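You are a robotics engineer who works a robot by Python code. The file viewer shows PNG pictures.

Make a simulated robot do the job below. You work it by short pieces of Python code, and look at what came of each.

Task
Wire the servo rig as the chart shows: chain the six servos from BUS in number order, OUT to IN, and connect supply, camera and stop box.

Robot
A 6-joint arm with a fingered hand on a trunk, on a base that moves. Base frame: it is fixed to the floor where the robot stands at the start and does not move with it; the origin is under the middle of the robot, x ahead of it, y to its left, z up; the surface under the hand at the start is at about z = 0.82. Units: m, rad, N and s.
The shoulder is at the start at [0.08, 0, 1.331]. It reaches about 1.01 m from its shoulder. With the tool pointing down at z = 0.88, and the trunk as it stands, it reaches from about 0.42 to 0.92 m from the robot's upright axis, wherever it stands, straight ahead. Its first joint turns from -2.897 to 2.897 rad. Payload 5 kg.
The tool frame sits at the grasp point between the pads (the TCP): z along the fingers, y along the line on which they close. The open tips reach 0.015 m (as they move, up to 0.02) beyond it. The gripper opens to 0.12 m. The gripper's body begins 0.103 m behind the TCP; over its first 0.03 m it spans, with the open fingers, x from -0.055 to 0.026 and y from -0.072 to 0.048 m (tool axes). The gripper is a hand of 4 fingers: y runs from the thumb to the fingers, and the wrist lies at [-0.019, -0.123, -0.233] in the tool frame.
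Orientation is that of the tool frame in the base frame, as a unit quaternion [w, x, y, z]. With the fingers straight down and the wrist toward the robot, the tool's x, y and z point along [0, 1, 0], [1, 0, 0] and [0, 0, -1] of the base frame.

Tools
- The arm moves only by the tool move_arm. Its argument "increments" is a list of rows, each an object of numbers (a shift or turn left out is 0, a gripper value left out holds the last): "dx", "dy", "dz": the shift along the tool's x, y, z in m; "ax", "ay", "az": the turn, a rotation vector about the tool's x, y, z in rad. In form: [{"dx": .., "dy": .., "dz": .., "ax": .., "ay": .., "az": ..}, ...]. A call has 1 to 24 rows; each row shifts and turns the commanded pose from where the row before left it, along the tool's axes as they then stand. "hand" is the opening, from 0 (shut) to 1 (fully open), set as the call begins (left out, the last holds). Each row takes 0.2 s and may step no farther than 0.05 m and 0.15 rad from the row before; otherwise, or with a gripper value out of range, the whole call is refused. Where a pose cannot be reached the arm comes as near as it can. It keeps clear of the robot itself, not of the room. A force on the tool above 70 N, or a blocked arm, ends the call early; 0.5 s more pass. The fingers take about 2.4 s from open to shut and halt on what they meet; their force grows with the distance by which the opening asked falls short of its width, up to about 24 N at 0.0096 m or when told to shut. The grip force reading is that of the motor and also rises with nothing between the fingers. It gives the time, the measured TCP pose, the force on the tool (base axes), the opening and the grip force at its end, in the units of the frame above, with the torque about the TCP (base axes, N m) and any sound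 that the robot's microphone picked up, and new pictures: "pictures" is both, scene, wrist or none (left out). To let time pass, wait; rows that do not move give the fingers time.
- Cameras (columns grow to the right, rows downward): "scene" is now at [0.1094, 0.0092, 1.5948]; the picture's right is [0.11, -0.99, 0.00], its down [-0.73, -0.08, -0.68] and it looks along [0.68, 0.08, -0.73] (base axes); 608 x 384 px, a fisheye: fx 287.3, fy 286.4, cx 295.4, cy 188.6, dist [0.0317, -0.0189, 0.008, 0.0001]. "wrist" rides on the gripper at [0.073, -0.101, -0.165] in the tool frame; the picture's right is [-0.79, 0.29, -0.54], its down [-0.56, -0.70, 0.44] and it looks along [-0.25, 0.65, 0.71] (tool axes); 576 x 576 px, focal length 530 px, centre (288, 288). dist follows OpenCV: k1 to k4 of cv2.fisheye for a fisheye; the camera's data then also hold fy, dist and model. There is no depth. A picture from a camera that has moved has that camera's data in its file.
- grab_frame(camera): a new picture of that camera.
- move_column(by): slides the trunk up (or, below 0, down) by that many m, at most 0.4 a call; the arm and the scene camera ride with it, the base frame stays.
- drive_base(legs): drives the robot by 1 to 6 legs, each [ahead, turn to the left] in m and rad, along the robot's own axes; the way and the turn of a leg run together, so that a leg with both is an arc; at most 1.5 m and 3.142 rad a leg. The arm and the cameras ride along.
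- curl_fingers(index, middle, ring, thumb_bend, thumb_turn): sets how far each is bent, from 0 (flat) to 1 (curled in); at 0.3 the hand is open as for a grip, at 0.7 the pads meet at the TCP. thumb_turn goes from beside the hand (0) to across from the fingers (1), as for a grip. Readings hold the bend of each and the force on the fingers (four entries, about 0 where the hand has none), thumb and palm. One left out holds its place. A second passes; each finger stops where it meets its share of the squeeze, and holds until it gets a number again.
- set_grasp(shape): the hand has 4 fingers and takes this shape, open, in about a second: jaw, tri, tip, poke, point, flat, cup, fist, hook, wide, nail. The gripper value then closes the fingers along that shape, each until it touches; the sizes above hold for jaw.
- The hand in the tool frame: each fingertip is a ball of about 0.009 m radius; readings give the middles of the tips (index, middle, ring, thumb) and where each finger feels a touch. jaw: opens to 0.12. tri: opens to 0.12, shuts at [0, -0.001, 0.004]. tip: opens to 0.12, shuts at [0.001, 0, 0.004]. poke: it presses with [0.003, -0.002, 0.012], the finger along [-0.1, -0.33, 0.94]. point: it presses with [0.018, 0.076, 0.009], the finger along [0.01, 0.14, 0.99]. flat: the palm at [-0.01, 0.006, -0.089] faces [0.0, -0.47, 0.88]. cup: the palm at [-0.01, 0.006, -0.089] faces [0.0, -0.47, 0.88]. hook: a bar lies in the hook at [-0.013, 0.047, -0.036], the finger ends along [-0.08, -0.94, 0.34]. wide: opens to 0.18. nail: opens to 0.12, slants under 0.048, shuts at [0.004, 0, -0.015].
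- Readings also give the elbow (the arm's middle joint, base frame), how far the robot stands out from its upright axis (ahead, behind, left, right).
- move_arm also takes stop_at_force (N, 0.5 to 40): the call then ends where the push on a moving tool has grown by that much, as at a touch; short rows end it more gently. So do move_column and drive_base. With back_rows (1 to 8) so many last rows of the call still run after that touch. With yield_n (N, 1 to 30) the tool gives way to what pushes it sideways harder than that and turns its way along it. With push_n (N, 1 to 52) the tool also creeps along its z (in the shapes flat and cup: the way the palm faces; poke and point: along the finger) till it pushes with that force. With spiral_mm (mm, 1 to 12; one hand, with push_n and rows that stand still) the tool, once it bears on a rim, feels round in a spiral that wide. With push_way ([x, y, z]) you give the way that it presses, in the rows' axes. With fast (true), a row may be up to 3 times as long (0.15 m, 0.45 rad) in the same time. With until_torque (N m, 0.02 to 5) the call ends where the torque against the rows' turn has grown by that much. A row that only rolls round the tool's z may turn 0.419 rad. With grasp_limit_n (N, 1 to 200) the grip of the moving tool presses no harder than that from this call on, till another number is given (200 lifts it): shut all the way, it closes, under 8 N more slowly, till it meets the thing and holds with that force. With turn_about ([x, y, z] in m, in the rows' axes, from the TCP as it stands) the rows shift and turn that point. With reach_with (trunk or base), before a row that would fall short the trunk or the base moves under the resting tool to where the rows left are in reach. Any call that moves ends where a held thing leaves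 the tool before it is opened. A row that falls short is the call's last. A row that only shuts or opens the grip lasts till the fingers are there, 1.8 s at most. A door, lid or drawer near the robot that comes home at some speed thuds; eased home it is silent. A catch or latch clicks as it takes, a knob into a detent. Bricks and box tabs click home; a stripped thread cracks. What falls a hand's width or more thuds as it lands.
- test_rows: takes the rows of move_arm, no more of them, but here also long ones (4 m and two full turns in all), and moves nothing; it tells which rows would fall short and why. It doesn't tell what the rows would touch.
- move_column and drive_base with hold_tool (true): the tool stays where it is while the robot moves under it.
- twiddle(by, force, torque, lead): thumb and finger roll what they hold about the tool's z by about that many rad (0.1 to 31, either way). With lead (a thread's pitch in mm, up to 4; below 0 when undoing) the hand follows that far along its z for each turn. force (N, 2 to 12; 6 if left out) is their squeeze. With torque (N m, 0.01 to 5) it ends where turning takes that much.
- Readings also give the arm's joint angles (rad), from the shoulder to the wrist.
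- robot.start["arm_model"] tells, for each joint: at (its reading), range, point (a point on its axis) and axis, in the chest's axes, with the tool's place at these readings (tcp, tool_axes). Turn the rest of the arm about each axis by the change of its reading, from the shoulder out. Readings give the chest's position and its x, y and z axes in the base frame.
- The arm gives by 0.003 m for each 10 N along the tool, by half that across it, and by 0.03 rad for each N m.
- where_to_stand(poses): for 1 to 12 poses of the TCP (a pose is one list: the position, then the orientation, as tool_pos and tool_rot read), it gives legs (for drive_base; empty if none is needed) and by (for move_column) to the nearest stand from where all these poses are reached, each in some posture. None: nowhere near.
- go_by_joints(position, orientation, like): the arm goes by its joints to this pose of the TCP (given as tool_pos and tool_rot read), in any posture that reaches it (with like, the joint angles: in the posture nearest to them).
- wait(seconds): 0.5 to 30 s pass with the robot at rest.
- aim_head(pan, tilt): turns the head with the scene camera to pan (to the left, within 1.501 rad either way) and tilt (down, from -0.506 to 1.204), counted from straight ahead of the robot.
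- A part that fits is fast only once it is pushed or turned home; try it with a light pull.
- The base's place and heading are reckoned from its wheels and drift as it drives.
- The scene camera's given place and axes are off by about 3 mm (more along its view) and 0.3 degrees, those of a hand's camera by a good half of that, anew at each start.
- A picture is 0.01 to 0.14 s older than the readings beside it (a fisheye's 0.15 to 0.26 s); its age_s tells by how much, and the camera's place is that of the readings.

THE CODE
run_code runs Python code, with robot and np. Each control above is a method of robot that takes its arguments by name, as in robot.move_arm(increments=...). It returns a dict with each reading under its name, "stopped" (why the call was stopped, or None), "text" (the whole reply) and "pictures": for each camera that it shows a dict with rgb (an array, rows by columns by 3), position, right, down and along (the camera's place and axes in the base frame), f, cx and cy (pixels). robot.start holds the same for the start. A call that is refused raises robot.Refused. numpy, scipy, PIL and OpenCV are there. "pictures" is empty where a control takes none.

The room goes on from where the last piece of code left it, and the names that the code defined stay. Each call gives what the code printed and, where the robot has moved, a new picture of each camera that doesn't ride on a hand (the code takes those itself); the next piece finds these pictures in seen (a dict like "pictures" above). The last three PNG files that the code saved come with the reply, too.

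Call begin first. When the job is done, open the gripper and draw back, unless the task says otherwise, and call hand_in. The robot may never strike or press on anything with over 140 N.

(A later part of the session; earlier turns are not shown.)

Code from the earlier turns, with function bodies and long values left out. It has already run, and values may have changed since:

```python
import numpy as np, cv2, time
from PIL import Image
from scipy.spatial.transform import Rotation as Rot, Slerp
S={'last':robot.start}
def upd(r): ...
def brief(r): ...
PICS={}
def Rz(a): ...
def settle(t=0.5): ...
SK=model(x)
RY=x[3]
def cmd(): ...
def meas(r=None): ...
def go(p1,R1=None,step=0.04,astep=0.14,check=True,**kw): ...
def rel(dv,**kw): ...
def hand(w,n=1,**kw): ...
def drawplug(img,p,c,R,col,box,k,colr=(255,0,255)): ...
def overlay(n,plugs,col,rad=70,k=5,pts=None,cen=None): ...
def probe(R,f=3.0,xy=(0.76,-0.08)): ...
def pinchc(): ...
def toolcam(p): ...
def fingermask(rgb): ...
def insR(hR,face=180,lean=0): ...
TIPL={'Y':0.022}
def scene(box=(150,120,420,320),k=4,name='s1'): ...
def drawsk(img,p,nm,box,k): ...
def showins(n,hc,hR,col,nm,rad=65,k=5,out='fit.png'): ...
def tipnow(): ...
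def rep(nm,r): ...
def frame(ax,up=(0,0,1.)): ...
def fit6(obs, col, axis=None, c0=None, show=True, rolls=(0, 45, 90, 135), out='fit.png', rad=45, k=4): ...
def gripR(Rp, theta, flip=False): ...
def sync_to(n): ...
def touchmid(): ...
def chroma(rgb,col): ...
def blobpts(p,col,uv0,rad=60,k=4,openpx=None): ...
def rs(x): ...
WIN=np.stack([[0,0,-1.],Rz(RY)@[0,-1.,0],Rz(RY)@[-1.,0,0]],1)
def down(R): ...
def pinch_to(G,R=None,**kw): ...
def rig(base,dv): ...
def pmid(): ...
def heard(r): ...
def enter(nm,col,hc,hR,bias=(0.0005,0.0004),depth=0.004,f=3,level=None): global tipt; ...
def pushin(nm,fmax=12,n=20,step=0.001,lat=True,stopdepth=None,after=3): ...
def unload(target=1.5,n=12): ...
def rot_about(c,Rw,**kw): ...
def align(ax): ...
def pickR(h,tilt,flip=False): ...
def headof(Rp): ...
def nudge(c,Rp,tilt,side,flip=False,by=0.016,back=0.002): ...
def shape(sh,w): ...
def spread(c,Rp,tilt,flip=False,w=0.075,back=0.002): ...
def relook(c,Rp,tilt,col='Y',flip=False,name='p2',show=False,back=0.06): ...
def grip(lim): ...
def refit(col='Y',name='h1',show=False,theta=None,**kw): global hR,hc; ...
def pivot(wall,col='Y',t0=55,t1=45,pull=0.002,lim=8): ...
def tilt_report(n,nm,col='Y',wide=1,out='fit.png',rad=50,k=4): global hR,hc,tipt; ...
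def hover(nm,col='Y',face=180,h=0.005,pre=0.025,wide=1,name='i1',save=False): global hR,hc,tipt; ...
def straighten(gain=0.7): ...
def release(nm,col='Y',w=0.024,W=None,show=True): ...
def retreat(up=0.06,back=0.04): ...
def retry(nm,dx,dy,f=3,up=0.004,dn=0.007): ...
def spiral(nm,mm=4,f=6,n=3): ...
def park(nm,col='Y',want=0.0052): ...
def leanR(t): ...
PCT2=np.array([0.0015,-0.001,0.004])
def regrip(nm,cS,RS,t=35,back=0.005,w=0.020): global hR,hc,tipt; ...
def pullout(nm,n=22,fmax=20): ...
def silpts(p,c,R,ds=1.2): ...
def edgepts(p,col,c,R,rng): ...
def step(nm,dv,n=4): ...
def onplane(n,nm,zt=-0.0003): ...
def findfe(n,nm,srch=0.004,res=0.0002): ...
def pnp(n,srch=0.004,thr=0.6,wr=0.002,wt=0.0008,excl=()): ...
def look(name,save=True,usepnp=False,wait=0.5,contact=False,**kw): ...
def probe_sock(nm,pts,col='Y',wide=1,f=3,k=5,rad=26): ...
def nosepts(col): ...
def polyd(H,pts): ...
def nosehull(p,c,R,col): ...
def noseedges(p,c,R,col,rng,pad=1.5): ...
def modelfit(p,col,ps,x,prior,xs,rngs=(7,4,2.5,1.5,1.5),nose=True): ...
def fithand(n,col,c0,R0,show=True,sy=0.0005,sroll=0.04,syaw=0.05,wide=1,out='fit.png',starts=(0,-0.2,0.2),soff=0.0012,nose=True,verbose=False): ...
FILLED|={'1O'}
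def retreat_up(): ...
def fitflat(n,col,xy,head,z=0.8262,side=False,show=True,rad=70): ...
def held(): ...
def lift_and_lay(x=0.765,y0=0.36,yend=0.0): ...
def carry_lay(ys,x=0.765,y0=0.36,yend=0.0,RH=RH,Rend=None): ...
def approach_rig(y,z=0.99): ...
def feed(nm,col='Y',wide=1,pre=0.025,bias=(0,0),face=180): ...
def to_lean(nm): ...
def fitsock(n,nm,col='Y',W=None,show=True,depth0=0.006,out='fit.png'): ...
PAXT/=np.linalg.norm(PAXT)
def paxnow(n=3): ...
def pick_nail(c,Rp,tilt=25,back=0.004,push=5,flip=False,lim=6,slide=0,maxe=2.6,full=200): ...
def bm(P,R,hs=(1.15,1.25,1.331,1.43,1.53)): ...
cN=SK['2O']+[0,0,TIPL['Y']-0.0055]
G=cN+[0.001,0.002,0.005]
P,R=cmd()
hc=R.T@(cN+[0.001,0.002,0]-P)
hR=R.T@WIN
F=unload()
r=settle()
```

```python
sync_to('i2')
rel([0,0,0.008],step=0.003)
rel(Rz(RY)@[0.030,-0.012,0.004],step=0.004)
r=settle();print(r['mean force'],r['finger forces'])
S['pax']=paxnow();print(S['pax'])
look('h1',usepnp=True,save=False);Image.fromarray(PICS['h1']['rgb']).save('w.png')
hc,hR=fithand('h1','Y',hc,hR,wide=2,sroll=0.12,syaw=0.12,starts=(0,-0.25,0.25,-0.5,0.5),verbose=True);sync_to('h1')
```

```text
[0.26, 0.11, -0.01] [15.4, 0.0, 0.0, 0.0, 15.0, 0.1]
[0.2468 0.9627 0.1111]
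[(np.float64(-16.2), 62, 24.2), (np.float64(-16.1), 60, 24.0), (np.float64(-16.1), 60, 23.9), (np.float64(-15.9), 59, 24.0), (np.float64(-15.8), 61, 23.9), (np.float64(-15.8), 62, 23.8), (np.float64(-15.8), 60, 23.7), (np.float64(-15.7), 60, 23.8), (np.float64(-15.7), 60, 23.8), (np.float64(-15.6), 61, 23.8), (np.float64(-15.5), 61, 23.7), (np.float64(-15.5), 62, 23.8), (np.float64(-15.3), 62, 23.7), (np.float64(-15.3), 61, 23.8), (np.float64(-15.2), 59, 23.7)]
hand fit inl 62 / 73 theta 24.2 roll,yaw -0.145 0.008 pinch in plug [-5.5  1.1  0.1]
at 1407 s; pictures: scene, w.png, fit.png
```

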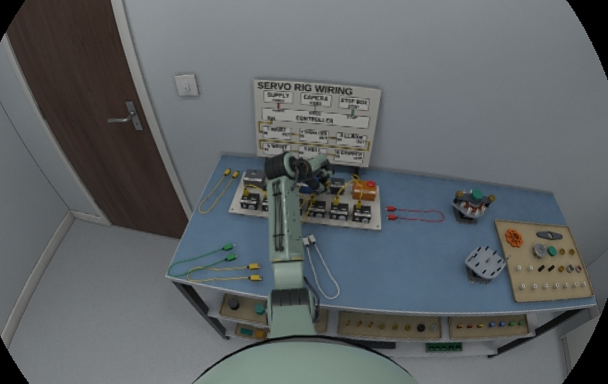

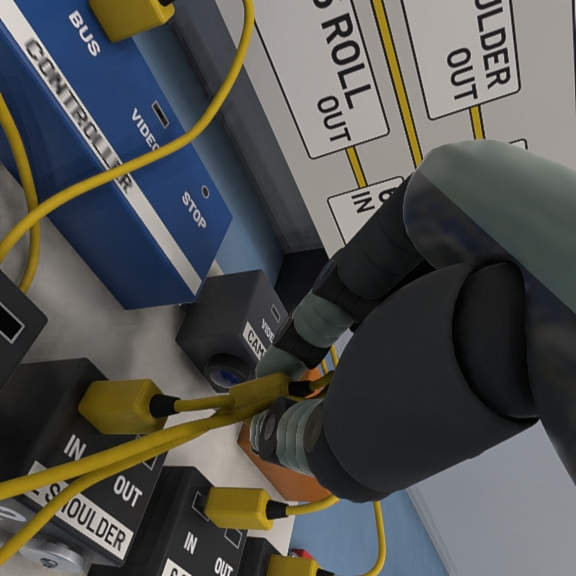

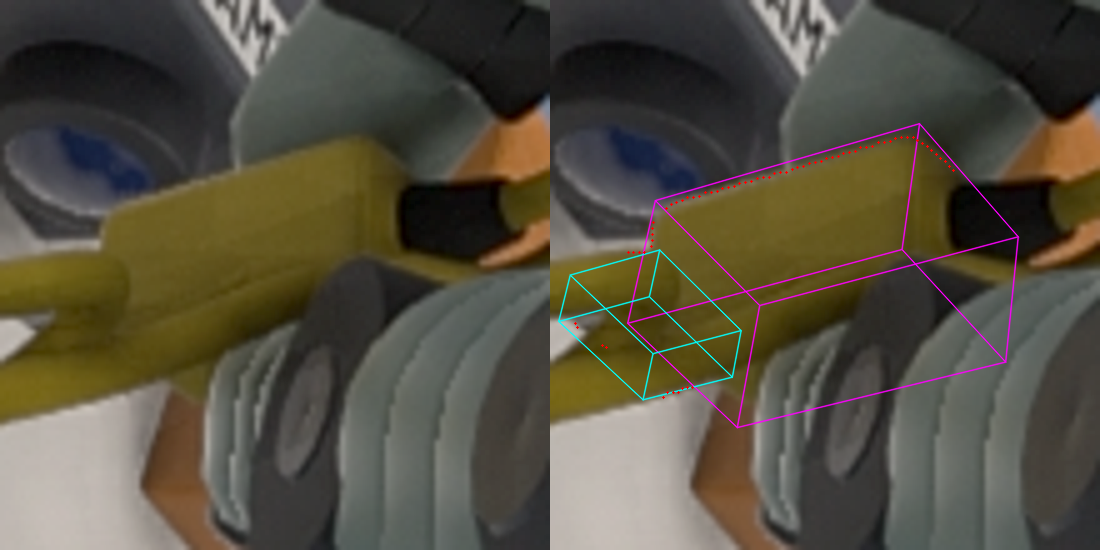

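```python
rel(Rz(RY)@[0.0,-0.005,0.035],step=0.006)
r=settle(1);print(r['mean force'],r['finger forces'])
look('h1',usepnp=True,save=False);Image.fromarray(PICS['h1']['rgb']).save('w.png')
hc,hR=fithand('h1','Y',hc,hR,wide=2,sroll=0.12,syaw=0.12,verbose=False);sync_to('h1');scene()
```

```text
[0.14, 0.04, -0.38] [15.4, 0.1, 0.1, 0.1, 15.2, 0.1]
hand fit inl 81 / 89 theta 23.9 roll,yaw 0.025 -0.004 pinch in plug [-4.7  1.8  0.3]
at 1418 s; pictures: scene, w.png, fit.png, s1.png
```

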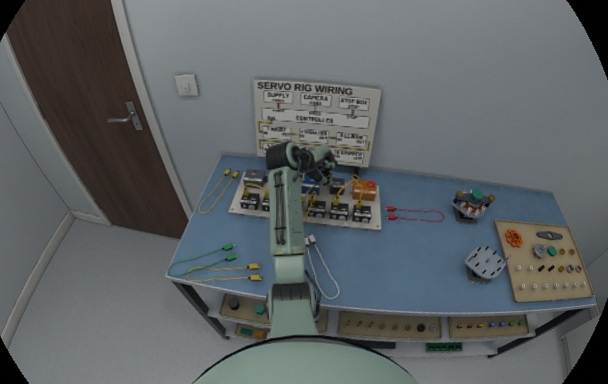

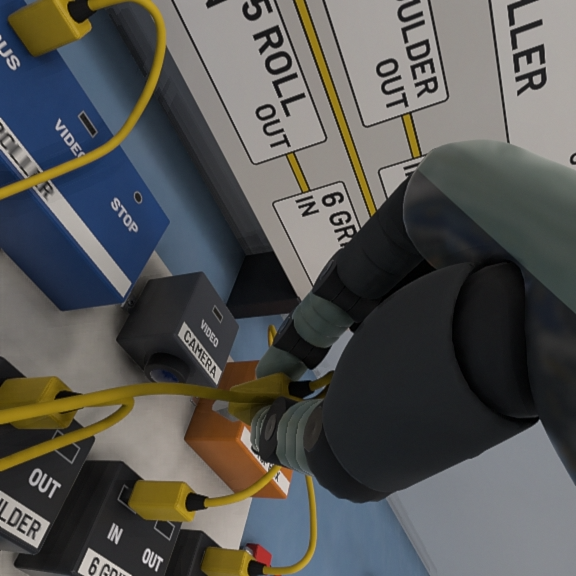

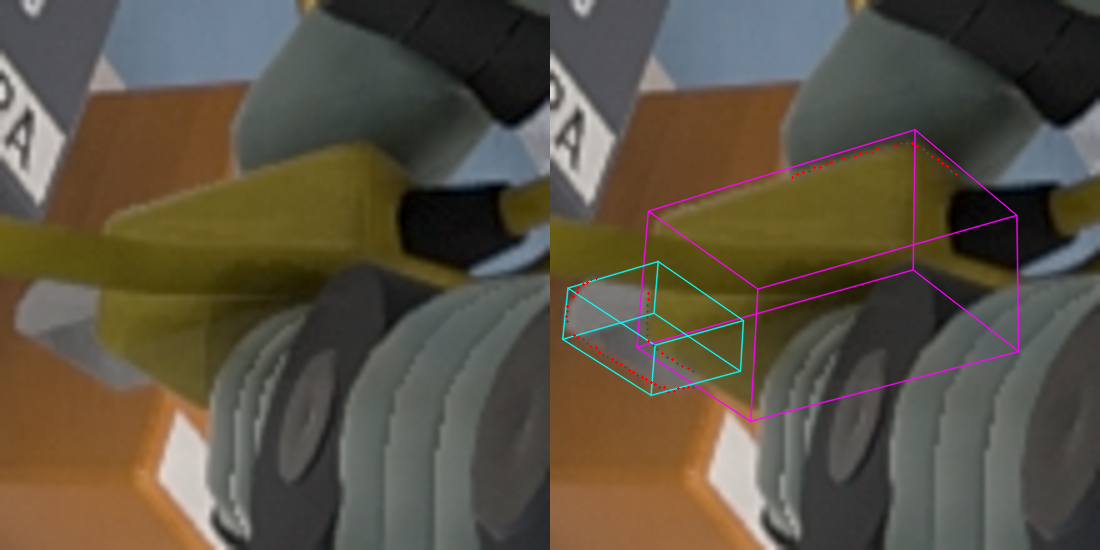

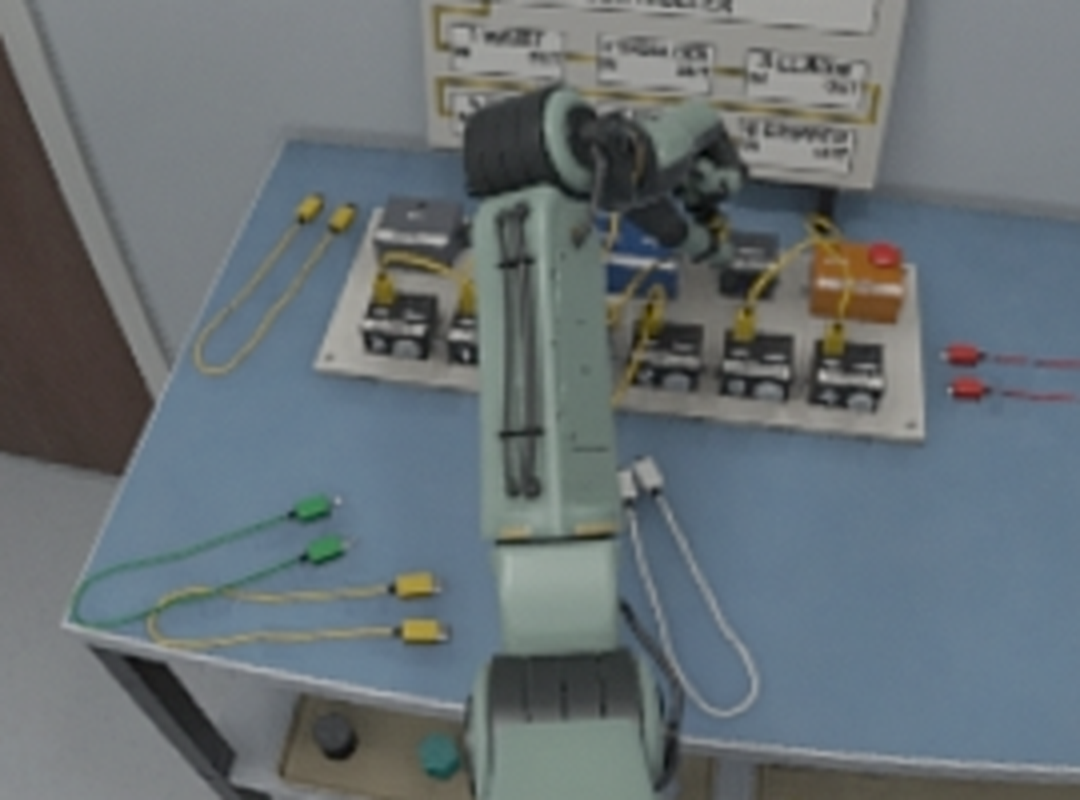

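```python
FILLED.discard('2O')
Ri=insR(hR,180);tipt=hc+hR[:,0]*TIPL['Y']
print('rot change deg',np.rad2deg(Rot.from_matrix(Ri@cmd()[1].T).as_rotvec()).round(1))
go(rig(SK['2O'],[0.028,-0.005,0.030])-Ri@tipt,Ri,step=0.01,astep=0.05)
go(rig(SK['2O'],[0.024,0.0,0.006])-Ri@tipt,Ri,step=0.005,astep=0.05)
look('i1',usepnp=True,save=False);showins('i1',hc,hR,'Y','2O',rad=60,k=4,out='fit.png');sync_to('i1')
for dx in (0.012,0.0):
    go(rig(SK['2O'],[dx,0.0,0.005])-Ri@tipt,Ri,step=0.002,astep=0.03,free=False);r=settle();print(r['mean force'],r['finger forces'],r['fingertips'][0],r['fingertips'][3])
look('i1',usepnp=True);showins('i1',hc,hR,'Y','2O',rad=60,k=4,out='z1.png');sync_to('i1')
```

```text
rot change deg [ 7.8 -9.2 -9.2]
tip-socket (rig frame, mm) [24.36  1.59  6.38] axis [ 0.003  0.003 -1.   ] wide [ 0.008 -1.    -0.003]
[0.03, 0.12, -0.15] [15.2, 0.0, 0.0, 0.0, 15.2, 0.0] [0.0037, 0.0117, 0.0056] [-0.0044, -0.0119, 0.0024]
[-0.06, -0.09, -0.12] [15.4, 0.1, 0.0, 0.0, 15.1, 0.0] [0.0037, 0.0117, 0.0056] [-0.0044, -0.0119, 0.0024]
tip-socket (rig frame, mm) [-0.16 -1.96  4.74] axis [-0.004 -0.006 -1.   ] wide [-0.    -1.     0.006]
at 1430 s; pictures: scene, fit.png, i1.png, z1.png
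```

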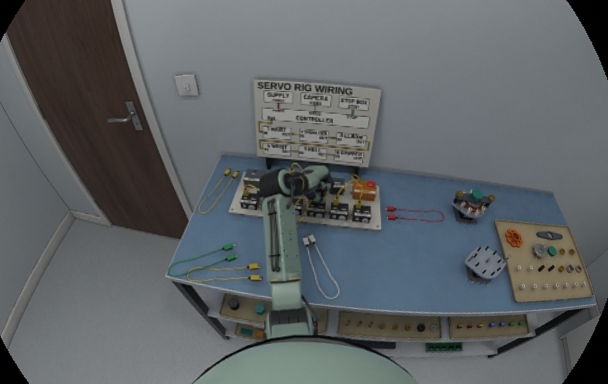

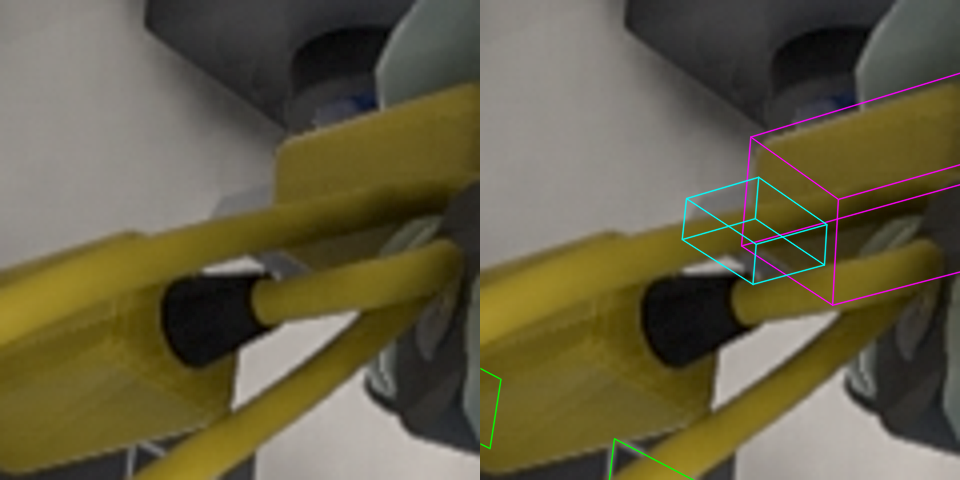

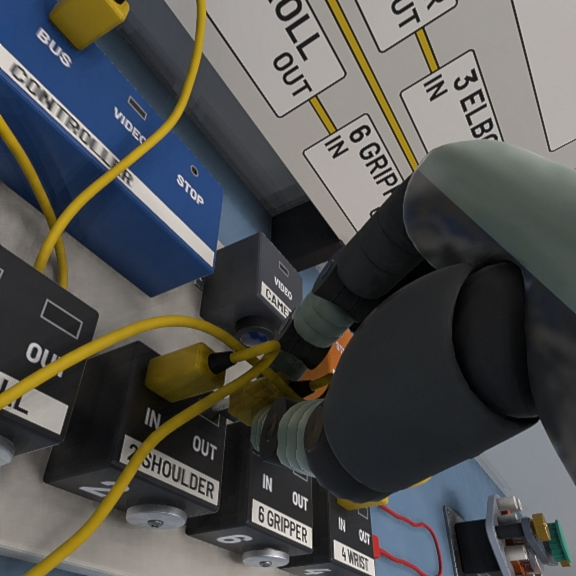

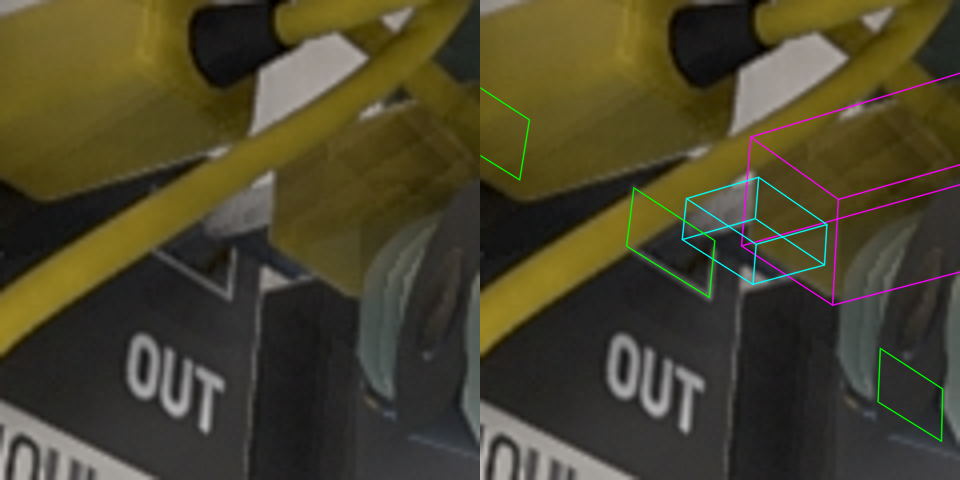

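```python
go(rig(SK['2O'],[0.0,-0.008,0.008])-Ri@tipt,Ri,step=0.004)
go(rig(SK['2O'],[0.0,-0.010,0.055])-Ri@tipt,Ri,step=0.005);r=settle();print(r['mean force'])
go(rig(SK['2O'],[-0.02,-0.012,0.055])-Ri@tipt,Ri,step=0.005)
go(rig(SK['2O'],[-0.015,-0.012,0.02])-Ri@tipt,Ri,step=0.005);r=settle();print(r['mean force'])
go(rig(SK['2O'],[0.0,-0.010,0.006])-Ri@tipt,Ri,step=0.003)
go(rig(SK['2O'],[0.0,0.0,0.004])-Ri@tipt,Ri,step=0.002);r=settle();print(r['mean force'])
look('i1',usepnp=True);showins('i1',hc,hR,'Y','2O',rad=60,k=4,out='z1.png');sync_to('i1')
```

```text
[-0.34, -0.14, -0.25]
[-0.01, -0.28, 0.14]
[0.31, 0.29, 0.22]
tip-socket (rig frame, mm) [-0.36 -0.92  4.29] axis [ 0.004  0.003 -1.   ] wide [-0.    -1.    -0.003]
at 1443 s; pictures: scene, i1.png, z1.png
```

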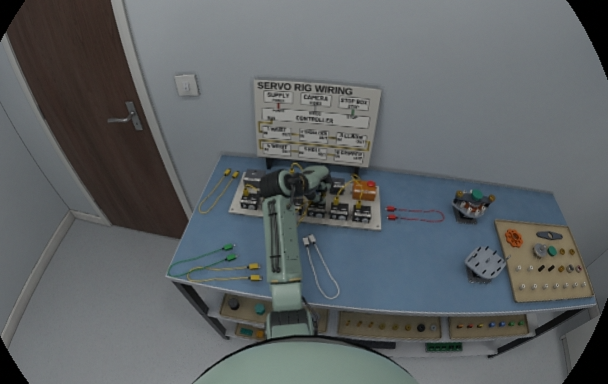

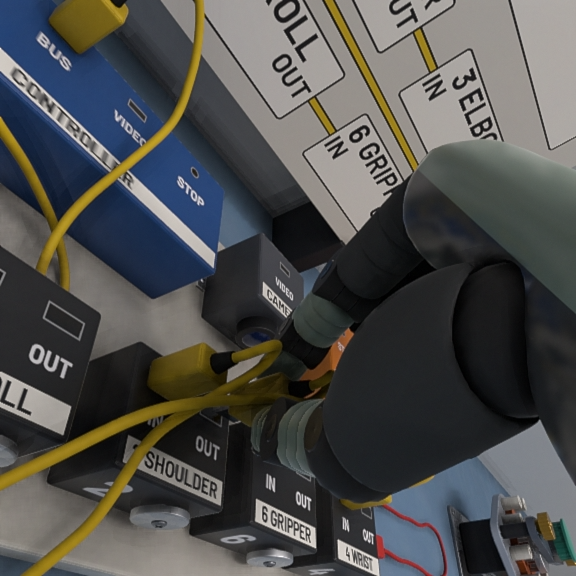

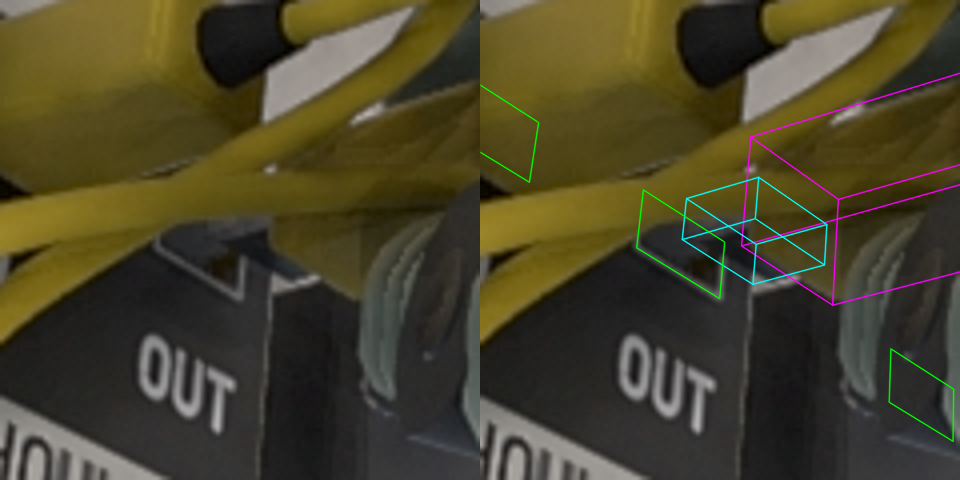

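```python
r=enter('2O','Y',hc,hR,bias=(0,0),level=180)
look('i2',usepnp=True,contact=True,save=False);showins('i2',hc,hR,'Y','2O',rad=42,k=6,out='z1.png')
print(S['last']['mean force'])
```

```text
t 1447.6 pos [0.8969, -0.0092, 0.893] F [0.3, -0.5, 0.2] M [0.02, -0.01, 0.01] w 0.0035 ff [15.5, 0.1, 0.1, 0.1, 14.9, 0.0] stopped stopped in row 17: the force on the tool changed by as much as was asked; the commanded pose now lies on the row's line, as far along as the tool got
tip [ 0.1  1.5 -3.4] F [0.3, -0.5, 0.2] None ff [15.5, 0.1, 0.1, 0.1, 14.9, 0.0] w 0.0035 stop True
tip-socket (rig frame, mm) [ 0.27  0.4  -2.38] axis [-0.005  0.002 -1.   ] wide [-0.    -1.    -0.002]
[-0.22, -0.08, 0.69]
at 1448 s; pictures: scene, z1.png
```

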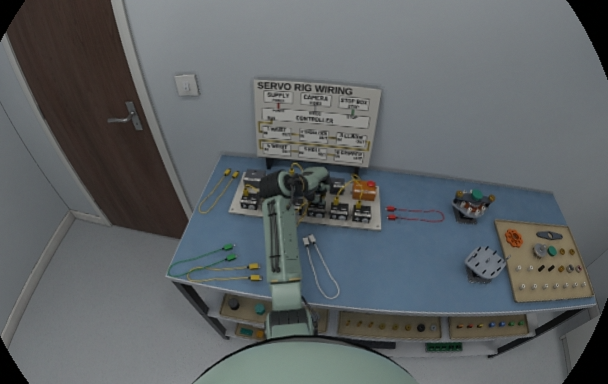

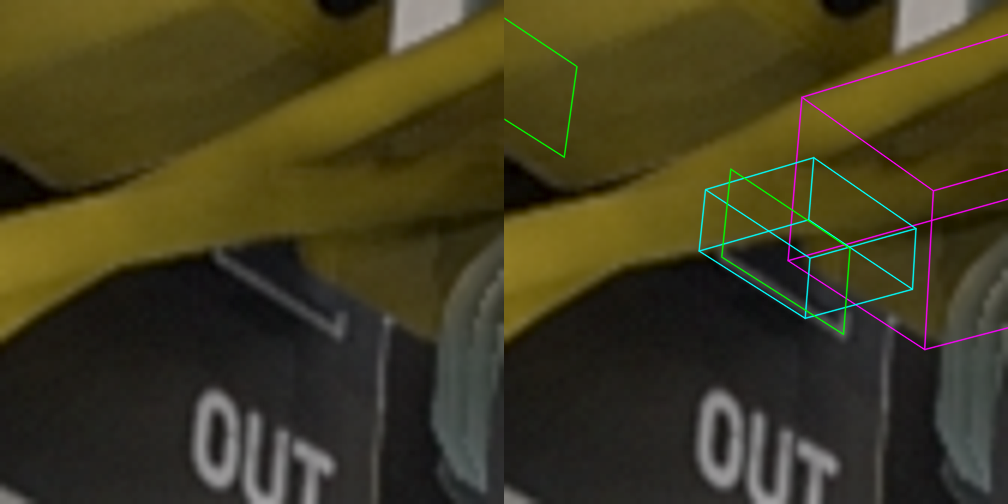

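```python
ok=pushin('2O',fmax=15,n=20,after=4)
if ok:
    FILLED.add('2O');c,R,dep=release('2O',w=0.021)
```

```text
-3.6:(-0.0 -0.2 2.5) | -3.9:(0.4 -0.4 3.8) | -3.9:(0.2 -0.1 4.5) | -4.3:(-0.0 -0.5 5.5) | -5.7:(0.1 -0.3 6.6) | -5.9:(0.0 0.1 7.3) | -5.8:(0.5 -0.6 7.8) | -6.1:(0.3 -0.3 8.9) | -6.1:(0.3 -0.6 9.1) | -9.2:(0.4 -0.4 8.5)heard: snap | -9.7:(-0.2 -0.9 8.1) | -9.7:(0.1 -0.7 7.9) | -9.9:(0.0 -0.7 9.1) | -11.0:(0.6 -0.1 10.1)
ff [16.5, 0.0, 0.1, 0.0, 15.6, 0.0] stopped None snap True
t 1461.7 pos [0.8969, -0.0097, 0.8857] F [1.1, -0.3, 7.0] M [-0.02, -0.03, 0.03] w 0.0035 ff [16.1, 0.0, 0.1, 0.1, 15.7, 0.0] stopped None
t 1462.6 pos [0.8975, -0.0097, 0.886] F [0.0, 1.0, 4.4] M [0.02, -0.08, -0.03] w 0.0035 ff [16.0, 0.1, 0.1, 0.0, 15.7, 0.0] stopped None
in socket 2O depth mm 8.7 axis [ 0.014 -0.016 -1.   ] inl 16 32
at 1466 s; pictures: scene, fit.png
```

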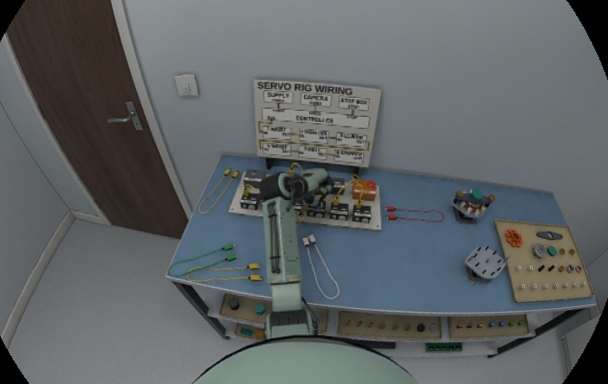

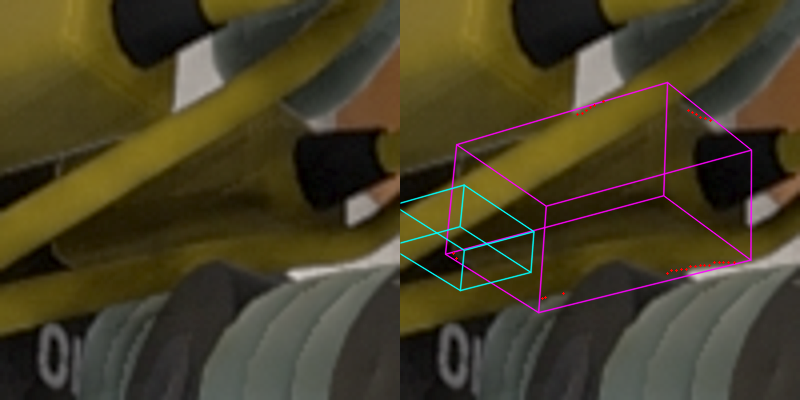

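```python
r=rel([0,-0.014,0.006],step=0.002,stop_at_force=3);print(r['contact_force'],r['stopped'])
r=rel([0,-0.004,0.03],step=0.004,stop_at_force=3);print(r['contact_force'],r['stopped'])
r=rel([0,0.0,0.03],step=0.006,stop_at_force=3);print(r['contact_force'],r['stopped'])
go(rig(SK['6I'],[-0.01,0.04,0.08]),leanR(33),step=0.01,astep=0.06)
look('g1',usepnp=True);sync_to('g1')
cS,RS,dep=fitsock('g1','6I',depth0=0.004,show=True);scene()
```

```text
[0.0, -0.2, 0.0] None
[0.6, -0.7, 0.2] None
[0.3, 0.1, -0.1] None
in socket 6I depth mm 3.5 axis [-0.03   0.056 -0.998] inl 86 116
at 1474 s; pictures: scene, g1.png, fit.png, s1.png
```

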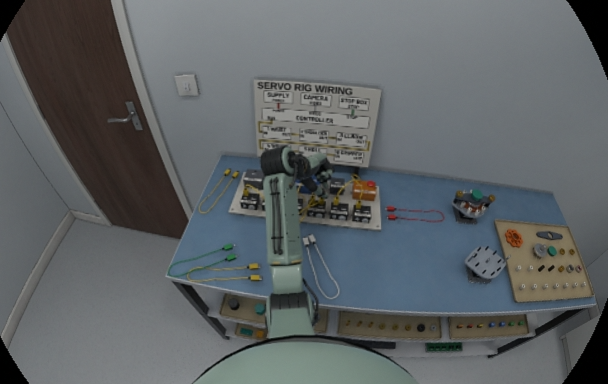

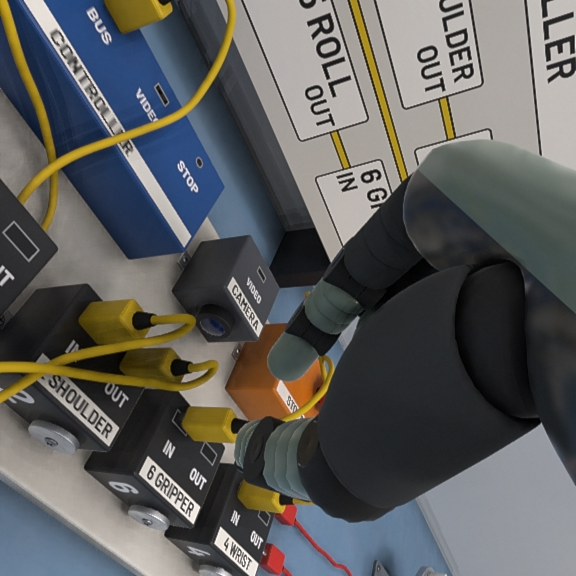

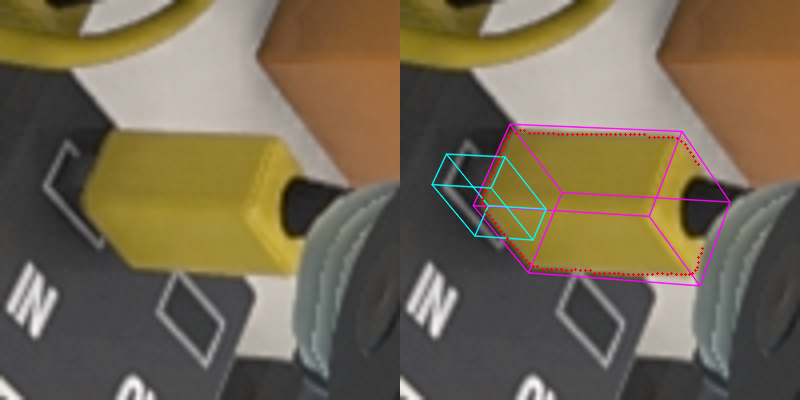

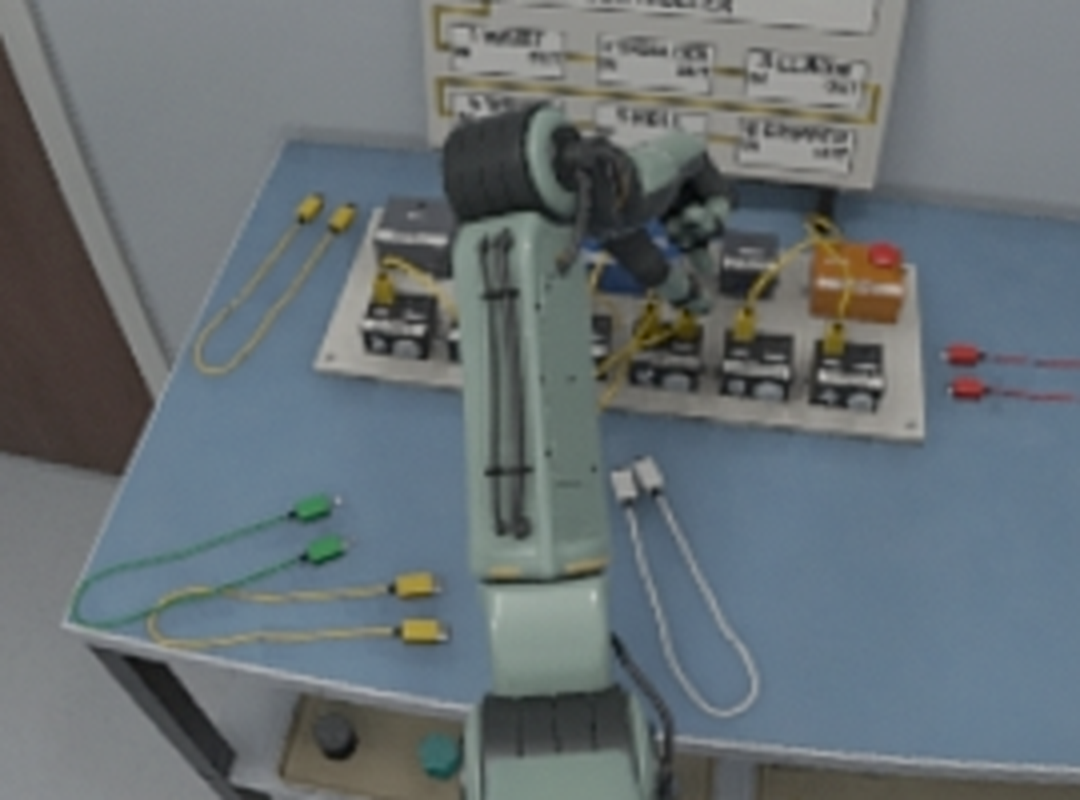

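```python
def regrip(nm,cS,RS,t=33,back=0.005,w=0.020,col='Y',lim=15,dy=-0.010,W=None):
    global hc,hR,tipt
    W=WIN if W is None else W
    R=leanR(t)@align(PAXT);G=cS-back*RS[:,0];hand(w,4)
    go(G+[0,dy*0.3,0.045]-R@PCT2,R,step=0.012)
    r=go(G+[0,dy*0.3,0.015]-R@PCT2,R,step=0.004,stop_at_force=4)
    if not r['stopped']: r=go(G-R@PCT2,R,step=0.003,stop_at_force=4)
    if r['stopped']: print('stopped',r.get('touch'),meas()[0]+R@PCT2-G);return False
    look('g2',usepnp=True,save=False);sync_to('g2');c,Rp,dep=fitsock('g2',nm,col,depth0=0.007,out='z1.png')
    if np.linalg.norm(c-cS)>0.002: c=cS
    G=(c+cS)/2-back*RS[:,0];go(G-R@PCT2,R)
    r=upd(robot.move_arm(increments=[{}]*7,hand=0,grasp_limit_n=lim));brief(r);print(r['fingertips'],r.get('touch'))
    P,R=cmd();hc=R.T@((c+cS)/2-P);hR=R.T@RS;tipt=hc+hR[:,0]*TIPL[col];S['pax']=PAXT.copy();S['pc']=pmid();S['off']=0
    return True
if regrip('6I',cS,RS):
    pullout('6I',n=10)
    rel([0,0,0.025],step=0.005);r=settle();print(r['mean force'])
    S['pax']=paxnow();print(S['pax'])
    refit('Y',show=True,wide=2,sroll=0.12,syaw=0.12)
```

```text
in socket 6I depth mm 3.2 axis [-0.013  0.048 -0.999] inl 62 81
t 1483.4 pos [0.8977, -0.055, 0.8931] F [-0.4, 0.7, -0.6] M [0.01, -0.01, -0.02] w 0.0095 ff [13.2, 0.0, 0.0, 0.1, 13.2, 0.0] stopped None
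[[0.0026, 0.0125, 0.0041], [-0.0103, -0.0033, -0.0694], [-0.0336, -0.0049, -0.0773], [0.0002, -0.0127, 0.0034]] [[0.0019, 0.0061, 0.0037], None, None, [0.0011, -0.0061, 0.0036]]
-3.1:(0.3 -0.1 -2.5) | 0.4:(0.1 0.2 -0.2) | 0.1:(-0.1 0.1 -0.1) | 2.8:(0.2 0.2 -0.2) | 4.7:(0.1 -0.4 0.2)
ff [13.4, 0.0, 0.0, 0.0, 13.3, 0.0] None
[-0.2, -0.04, -0.01]
[0.1185 0.9914 0.0553]
hand fit inl 93 / 114 theta 37.5 roll,yaw -0.014 -0.012 pinch in plug [-5.1 -0.3 -0.5]
at 1492 s; pictures: scene, z1.png, fit.png
```

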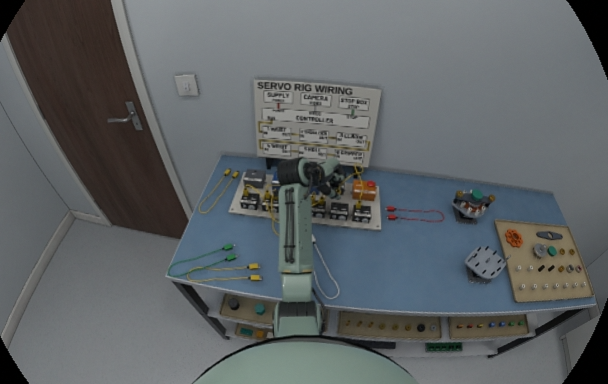

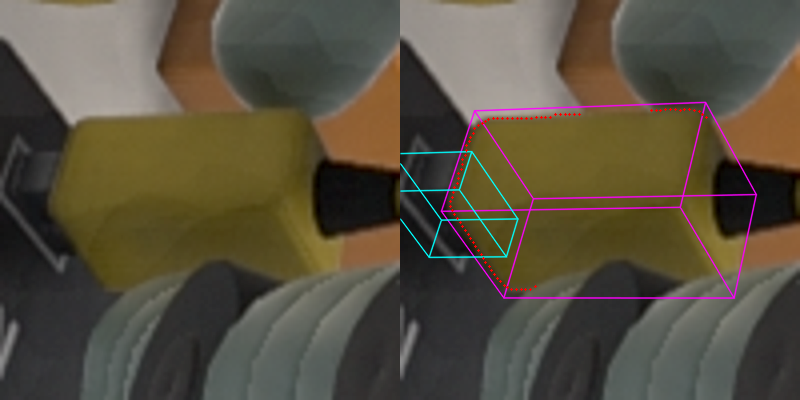

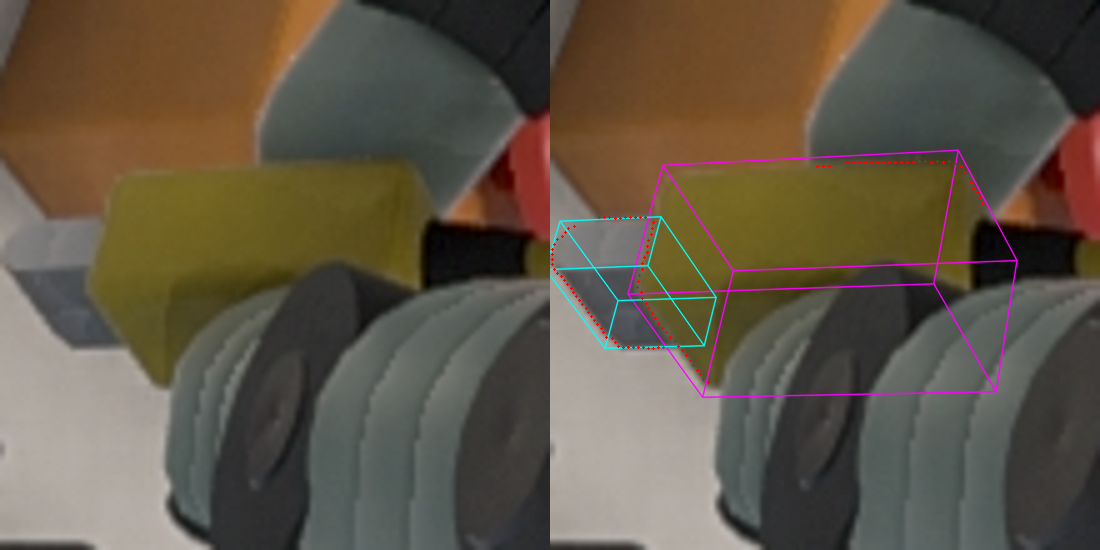

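```python
pinch_to([0.885,-0.04,1.03],step=0.01);r=settle();print(r['mean force']);held()
pinch_to([0.85,0.08,1.03],step=0.01);r=settle();print(r['mean force']);held()
scene()
```

```text
[0.0, 0.43, -0.02]
[-0.08, -0.17, -0.48]
at 1499 s; pictures: scene, s1.png
```

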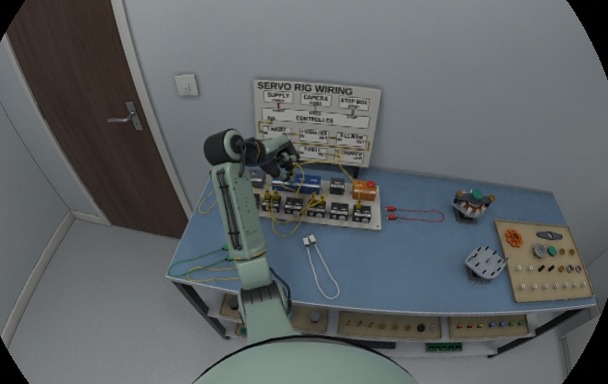

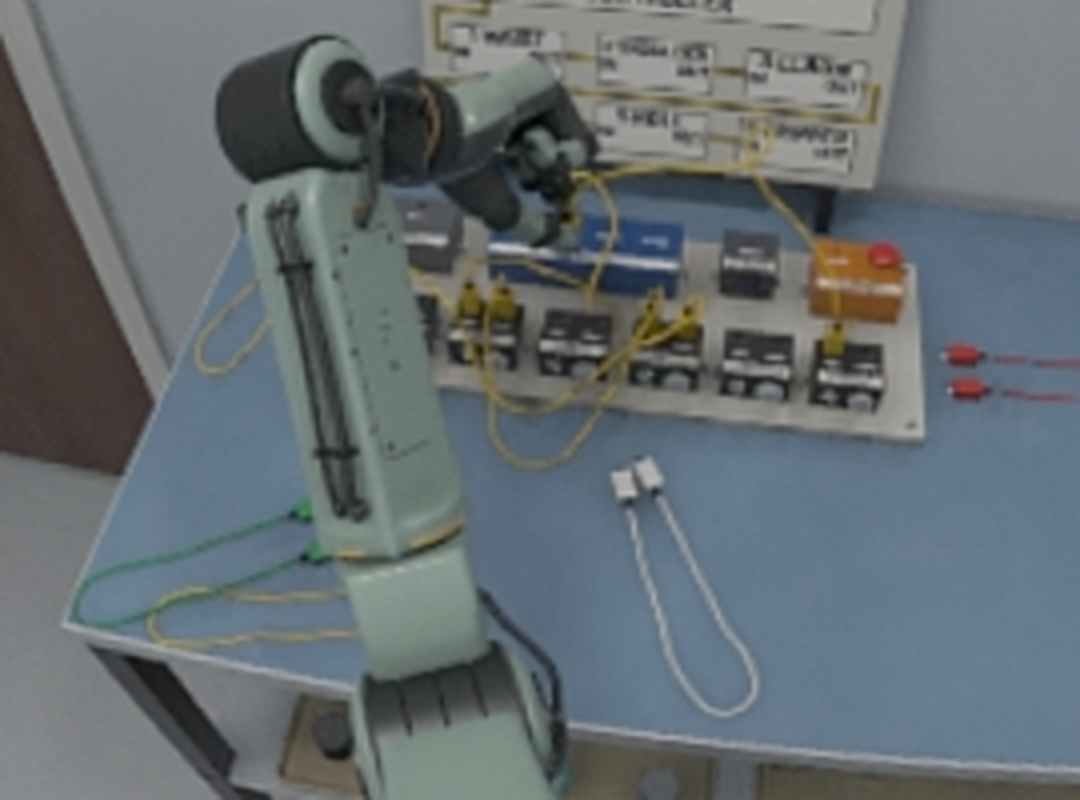

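```python
for (y,z) in [(0.12,1.02),(0.15,1.01),(0.175,1.0),(0.195,0.99)]:
    r=pinch_to([0.85,y,z],step=0.005);r=settle(1);print(y,r['mean force']);held()
    if np.linalg.norm(r['mean force'])>1.3: break
scene((280,130,400,230),9)
```

```text
0.12 [-0.06, 0.0, -0.42]
0.15 [0.05, 0.2, -0.03]
0.175 [0.17, -0.13, -0.1]
0.195 [-0.15, -0.09, -0.25]
at 1510 s; pictures: scene, s1.png
```

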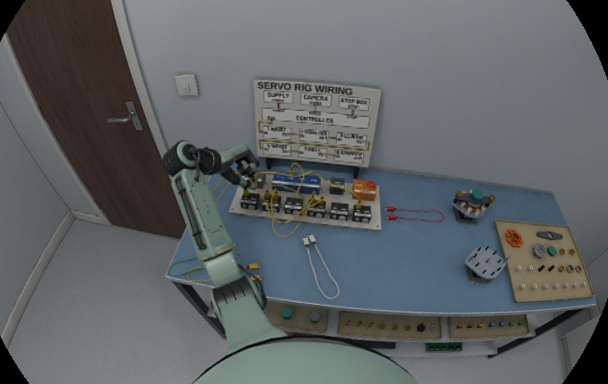

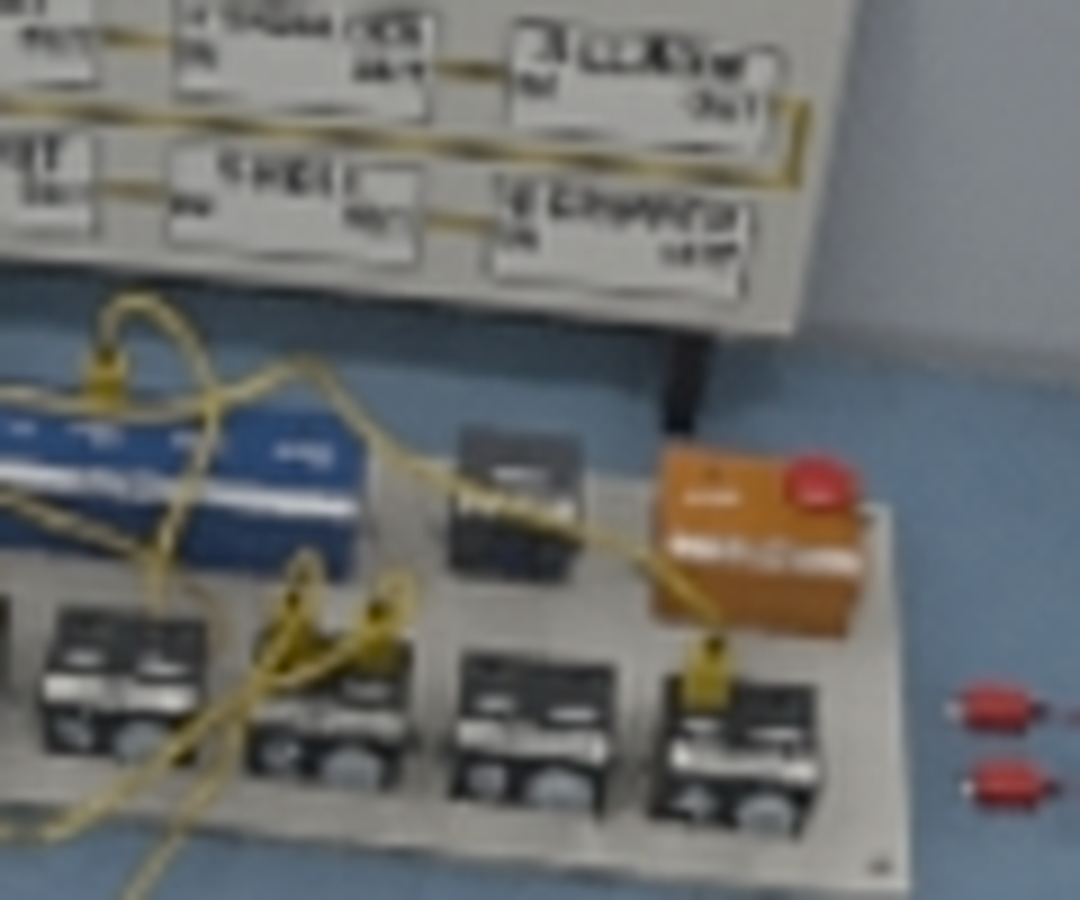

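```python
pinch_to([0.865,0.205,0.95],step=0.006);r=settle(1);print(r['mean force']);held()
S['pax']=paxnow();print(S['pax'])
refit('Y',show=True,wide=2,sroll=0.12,syaw=0.12)
Image.fromarray(PICS['h1']['rgb']).save('w.png');scene()
```

```text
[-0.1, -0.23, -0.22]
[0.0962 0.9945 0.0401]
hand fit inl 102 / 120 theta 39.7 roll,yaw 0.011 -0.069 pinch in plug [-4.6  0.3 -0.3]
at 1514 s; pictures: scene, fit.png, w.png, s1.png
```

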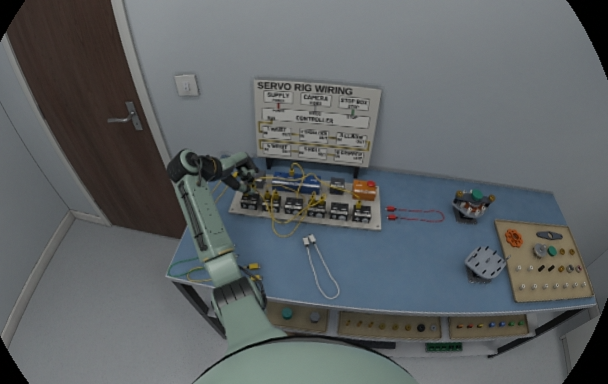

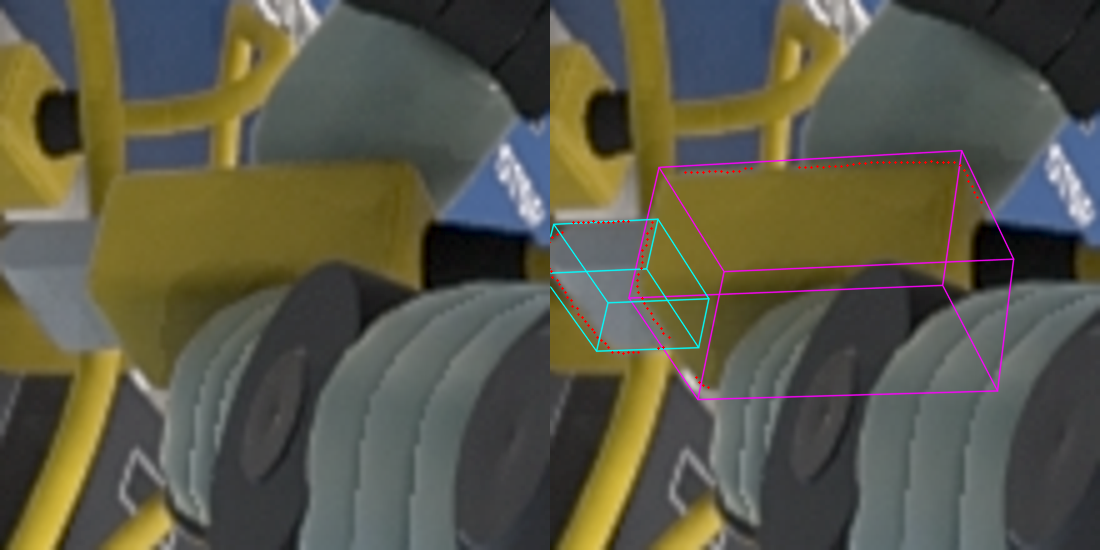

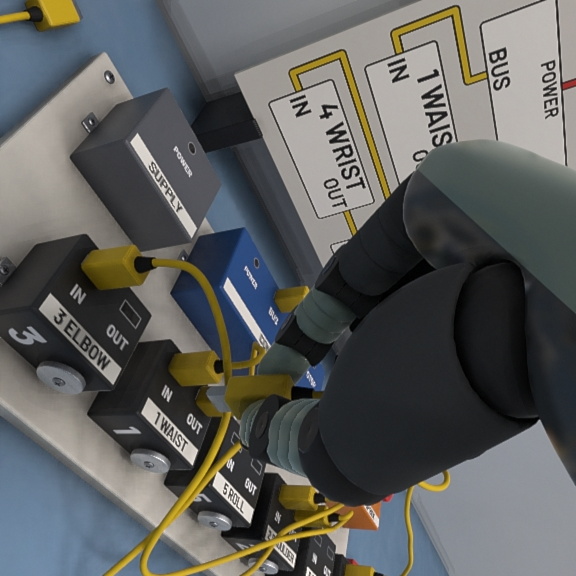

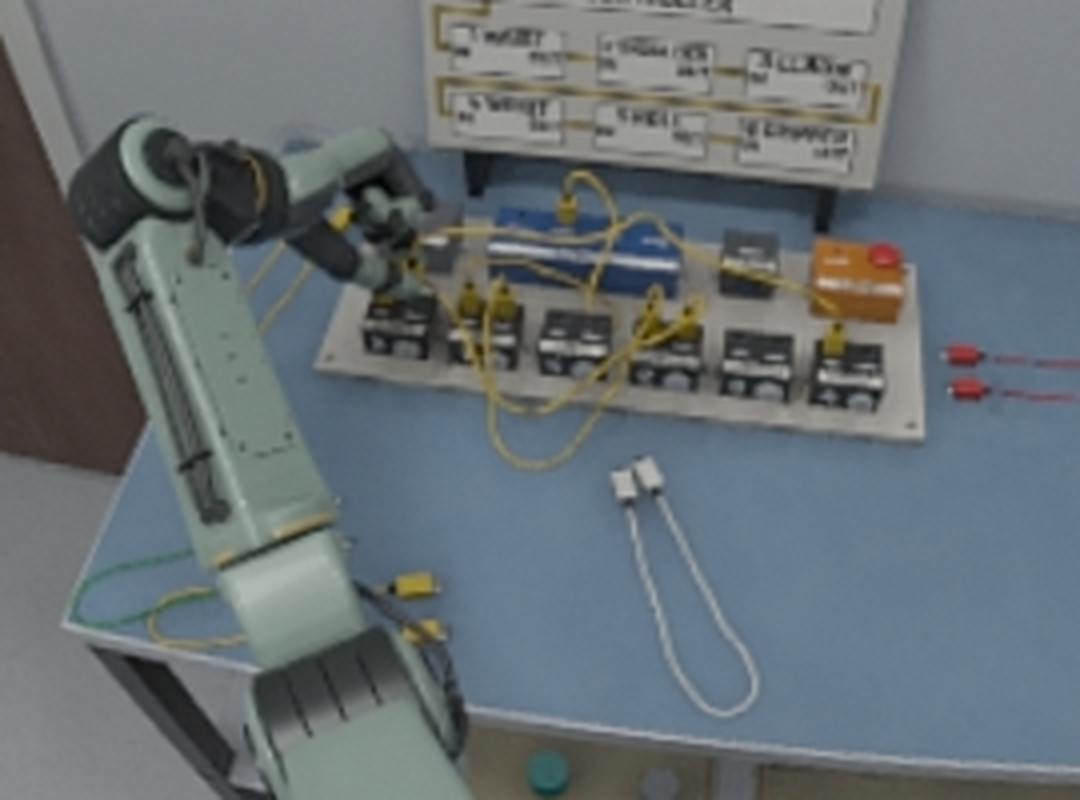

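```python
Ri=insR(hR,180);tipt=hc+hR[:,0]*TIPL['Y']
print('rot change deg',np.rad2deg(Rot.from_matrix(Ri@cmd()[1].T).as_rotvec()).round(1))
go(rig(SK['3O'],[-0.03,-0.008,0.085])-Ri@tipt,Ri,step=0.008,astep=0.05)
go(rig(SK['3O'],[0.028,-0.008,0.08])-Ri@tipt,Ri,step=0.008,astep=0.05);r=settle();print(r['mean force'])
r=go(rig(SK['3O'],[0.028,-0.004,0.035])-Ri@tipt,Ri,step=0.005,stop_at_force=3);r=settle();print(r['mean force'])
look('i1',usepnp=True);hc,hR=fithand('i1','Y',hc,hR,show=True,wide=2,sroll=0.12,syaw=0.12);sync_to('i1')
```

```text
rot change deg [-7.1 -4.5 -3. ]
[0.22, 0.33, 0.21]
[0.18, 0.01, -0.17]
hand fit inl 112 / 135 theta 39.0 roll,yaw -0.055 -0.036 pinch in plug [-4.6  0.1 -0.3]
at 1521 s; pictures: scene, i1.png, fit.png
```

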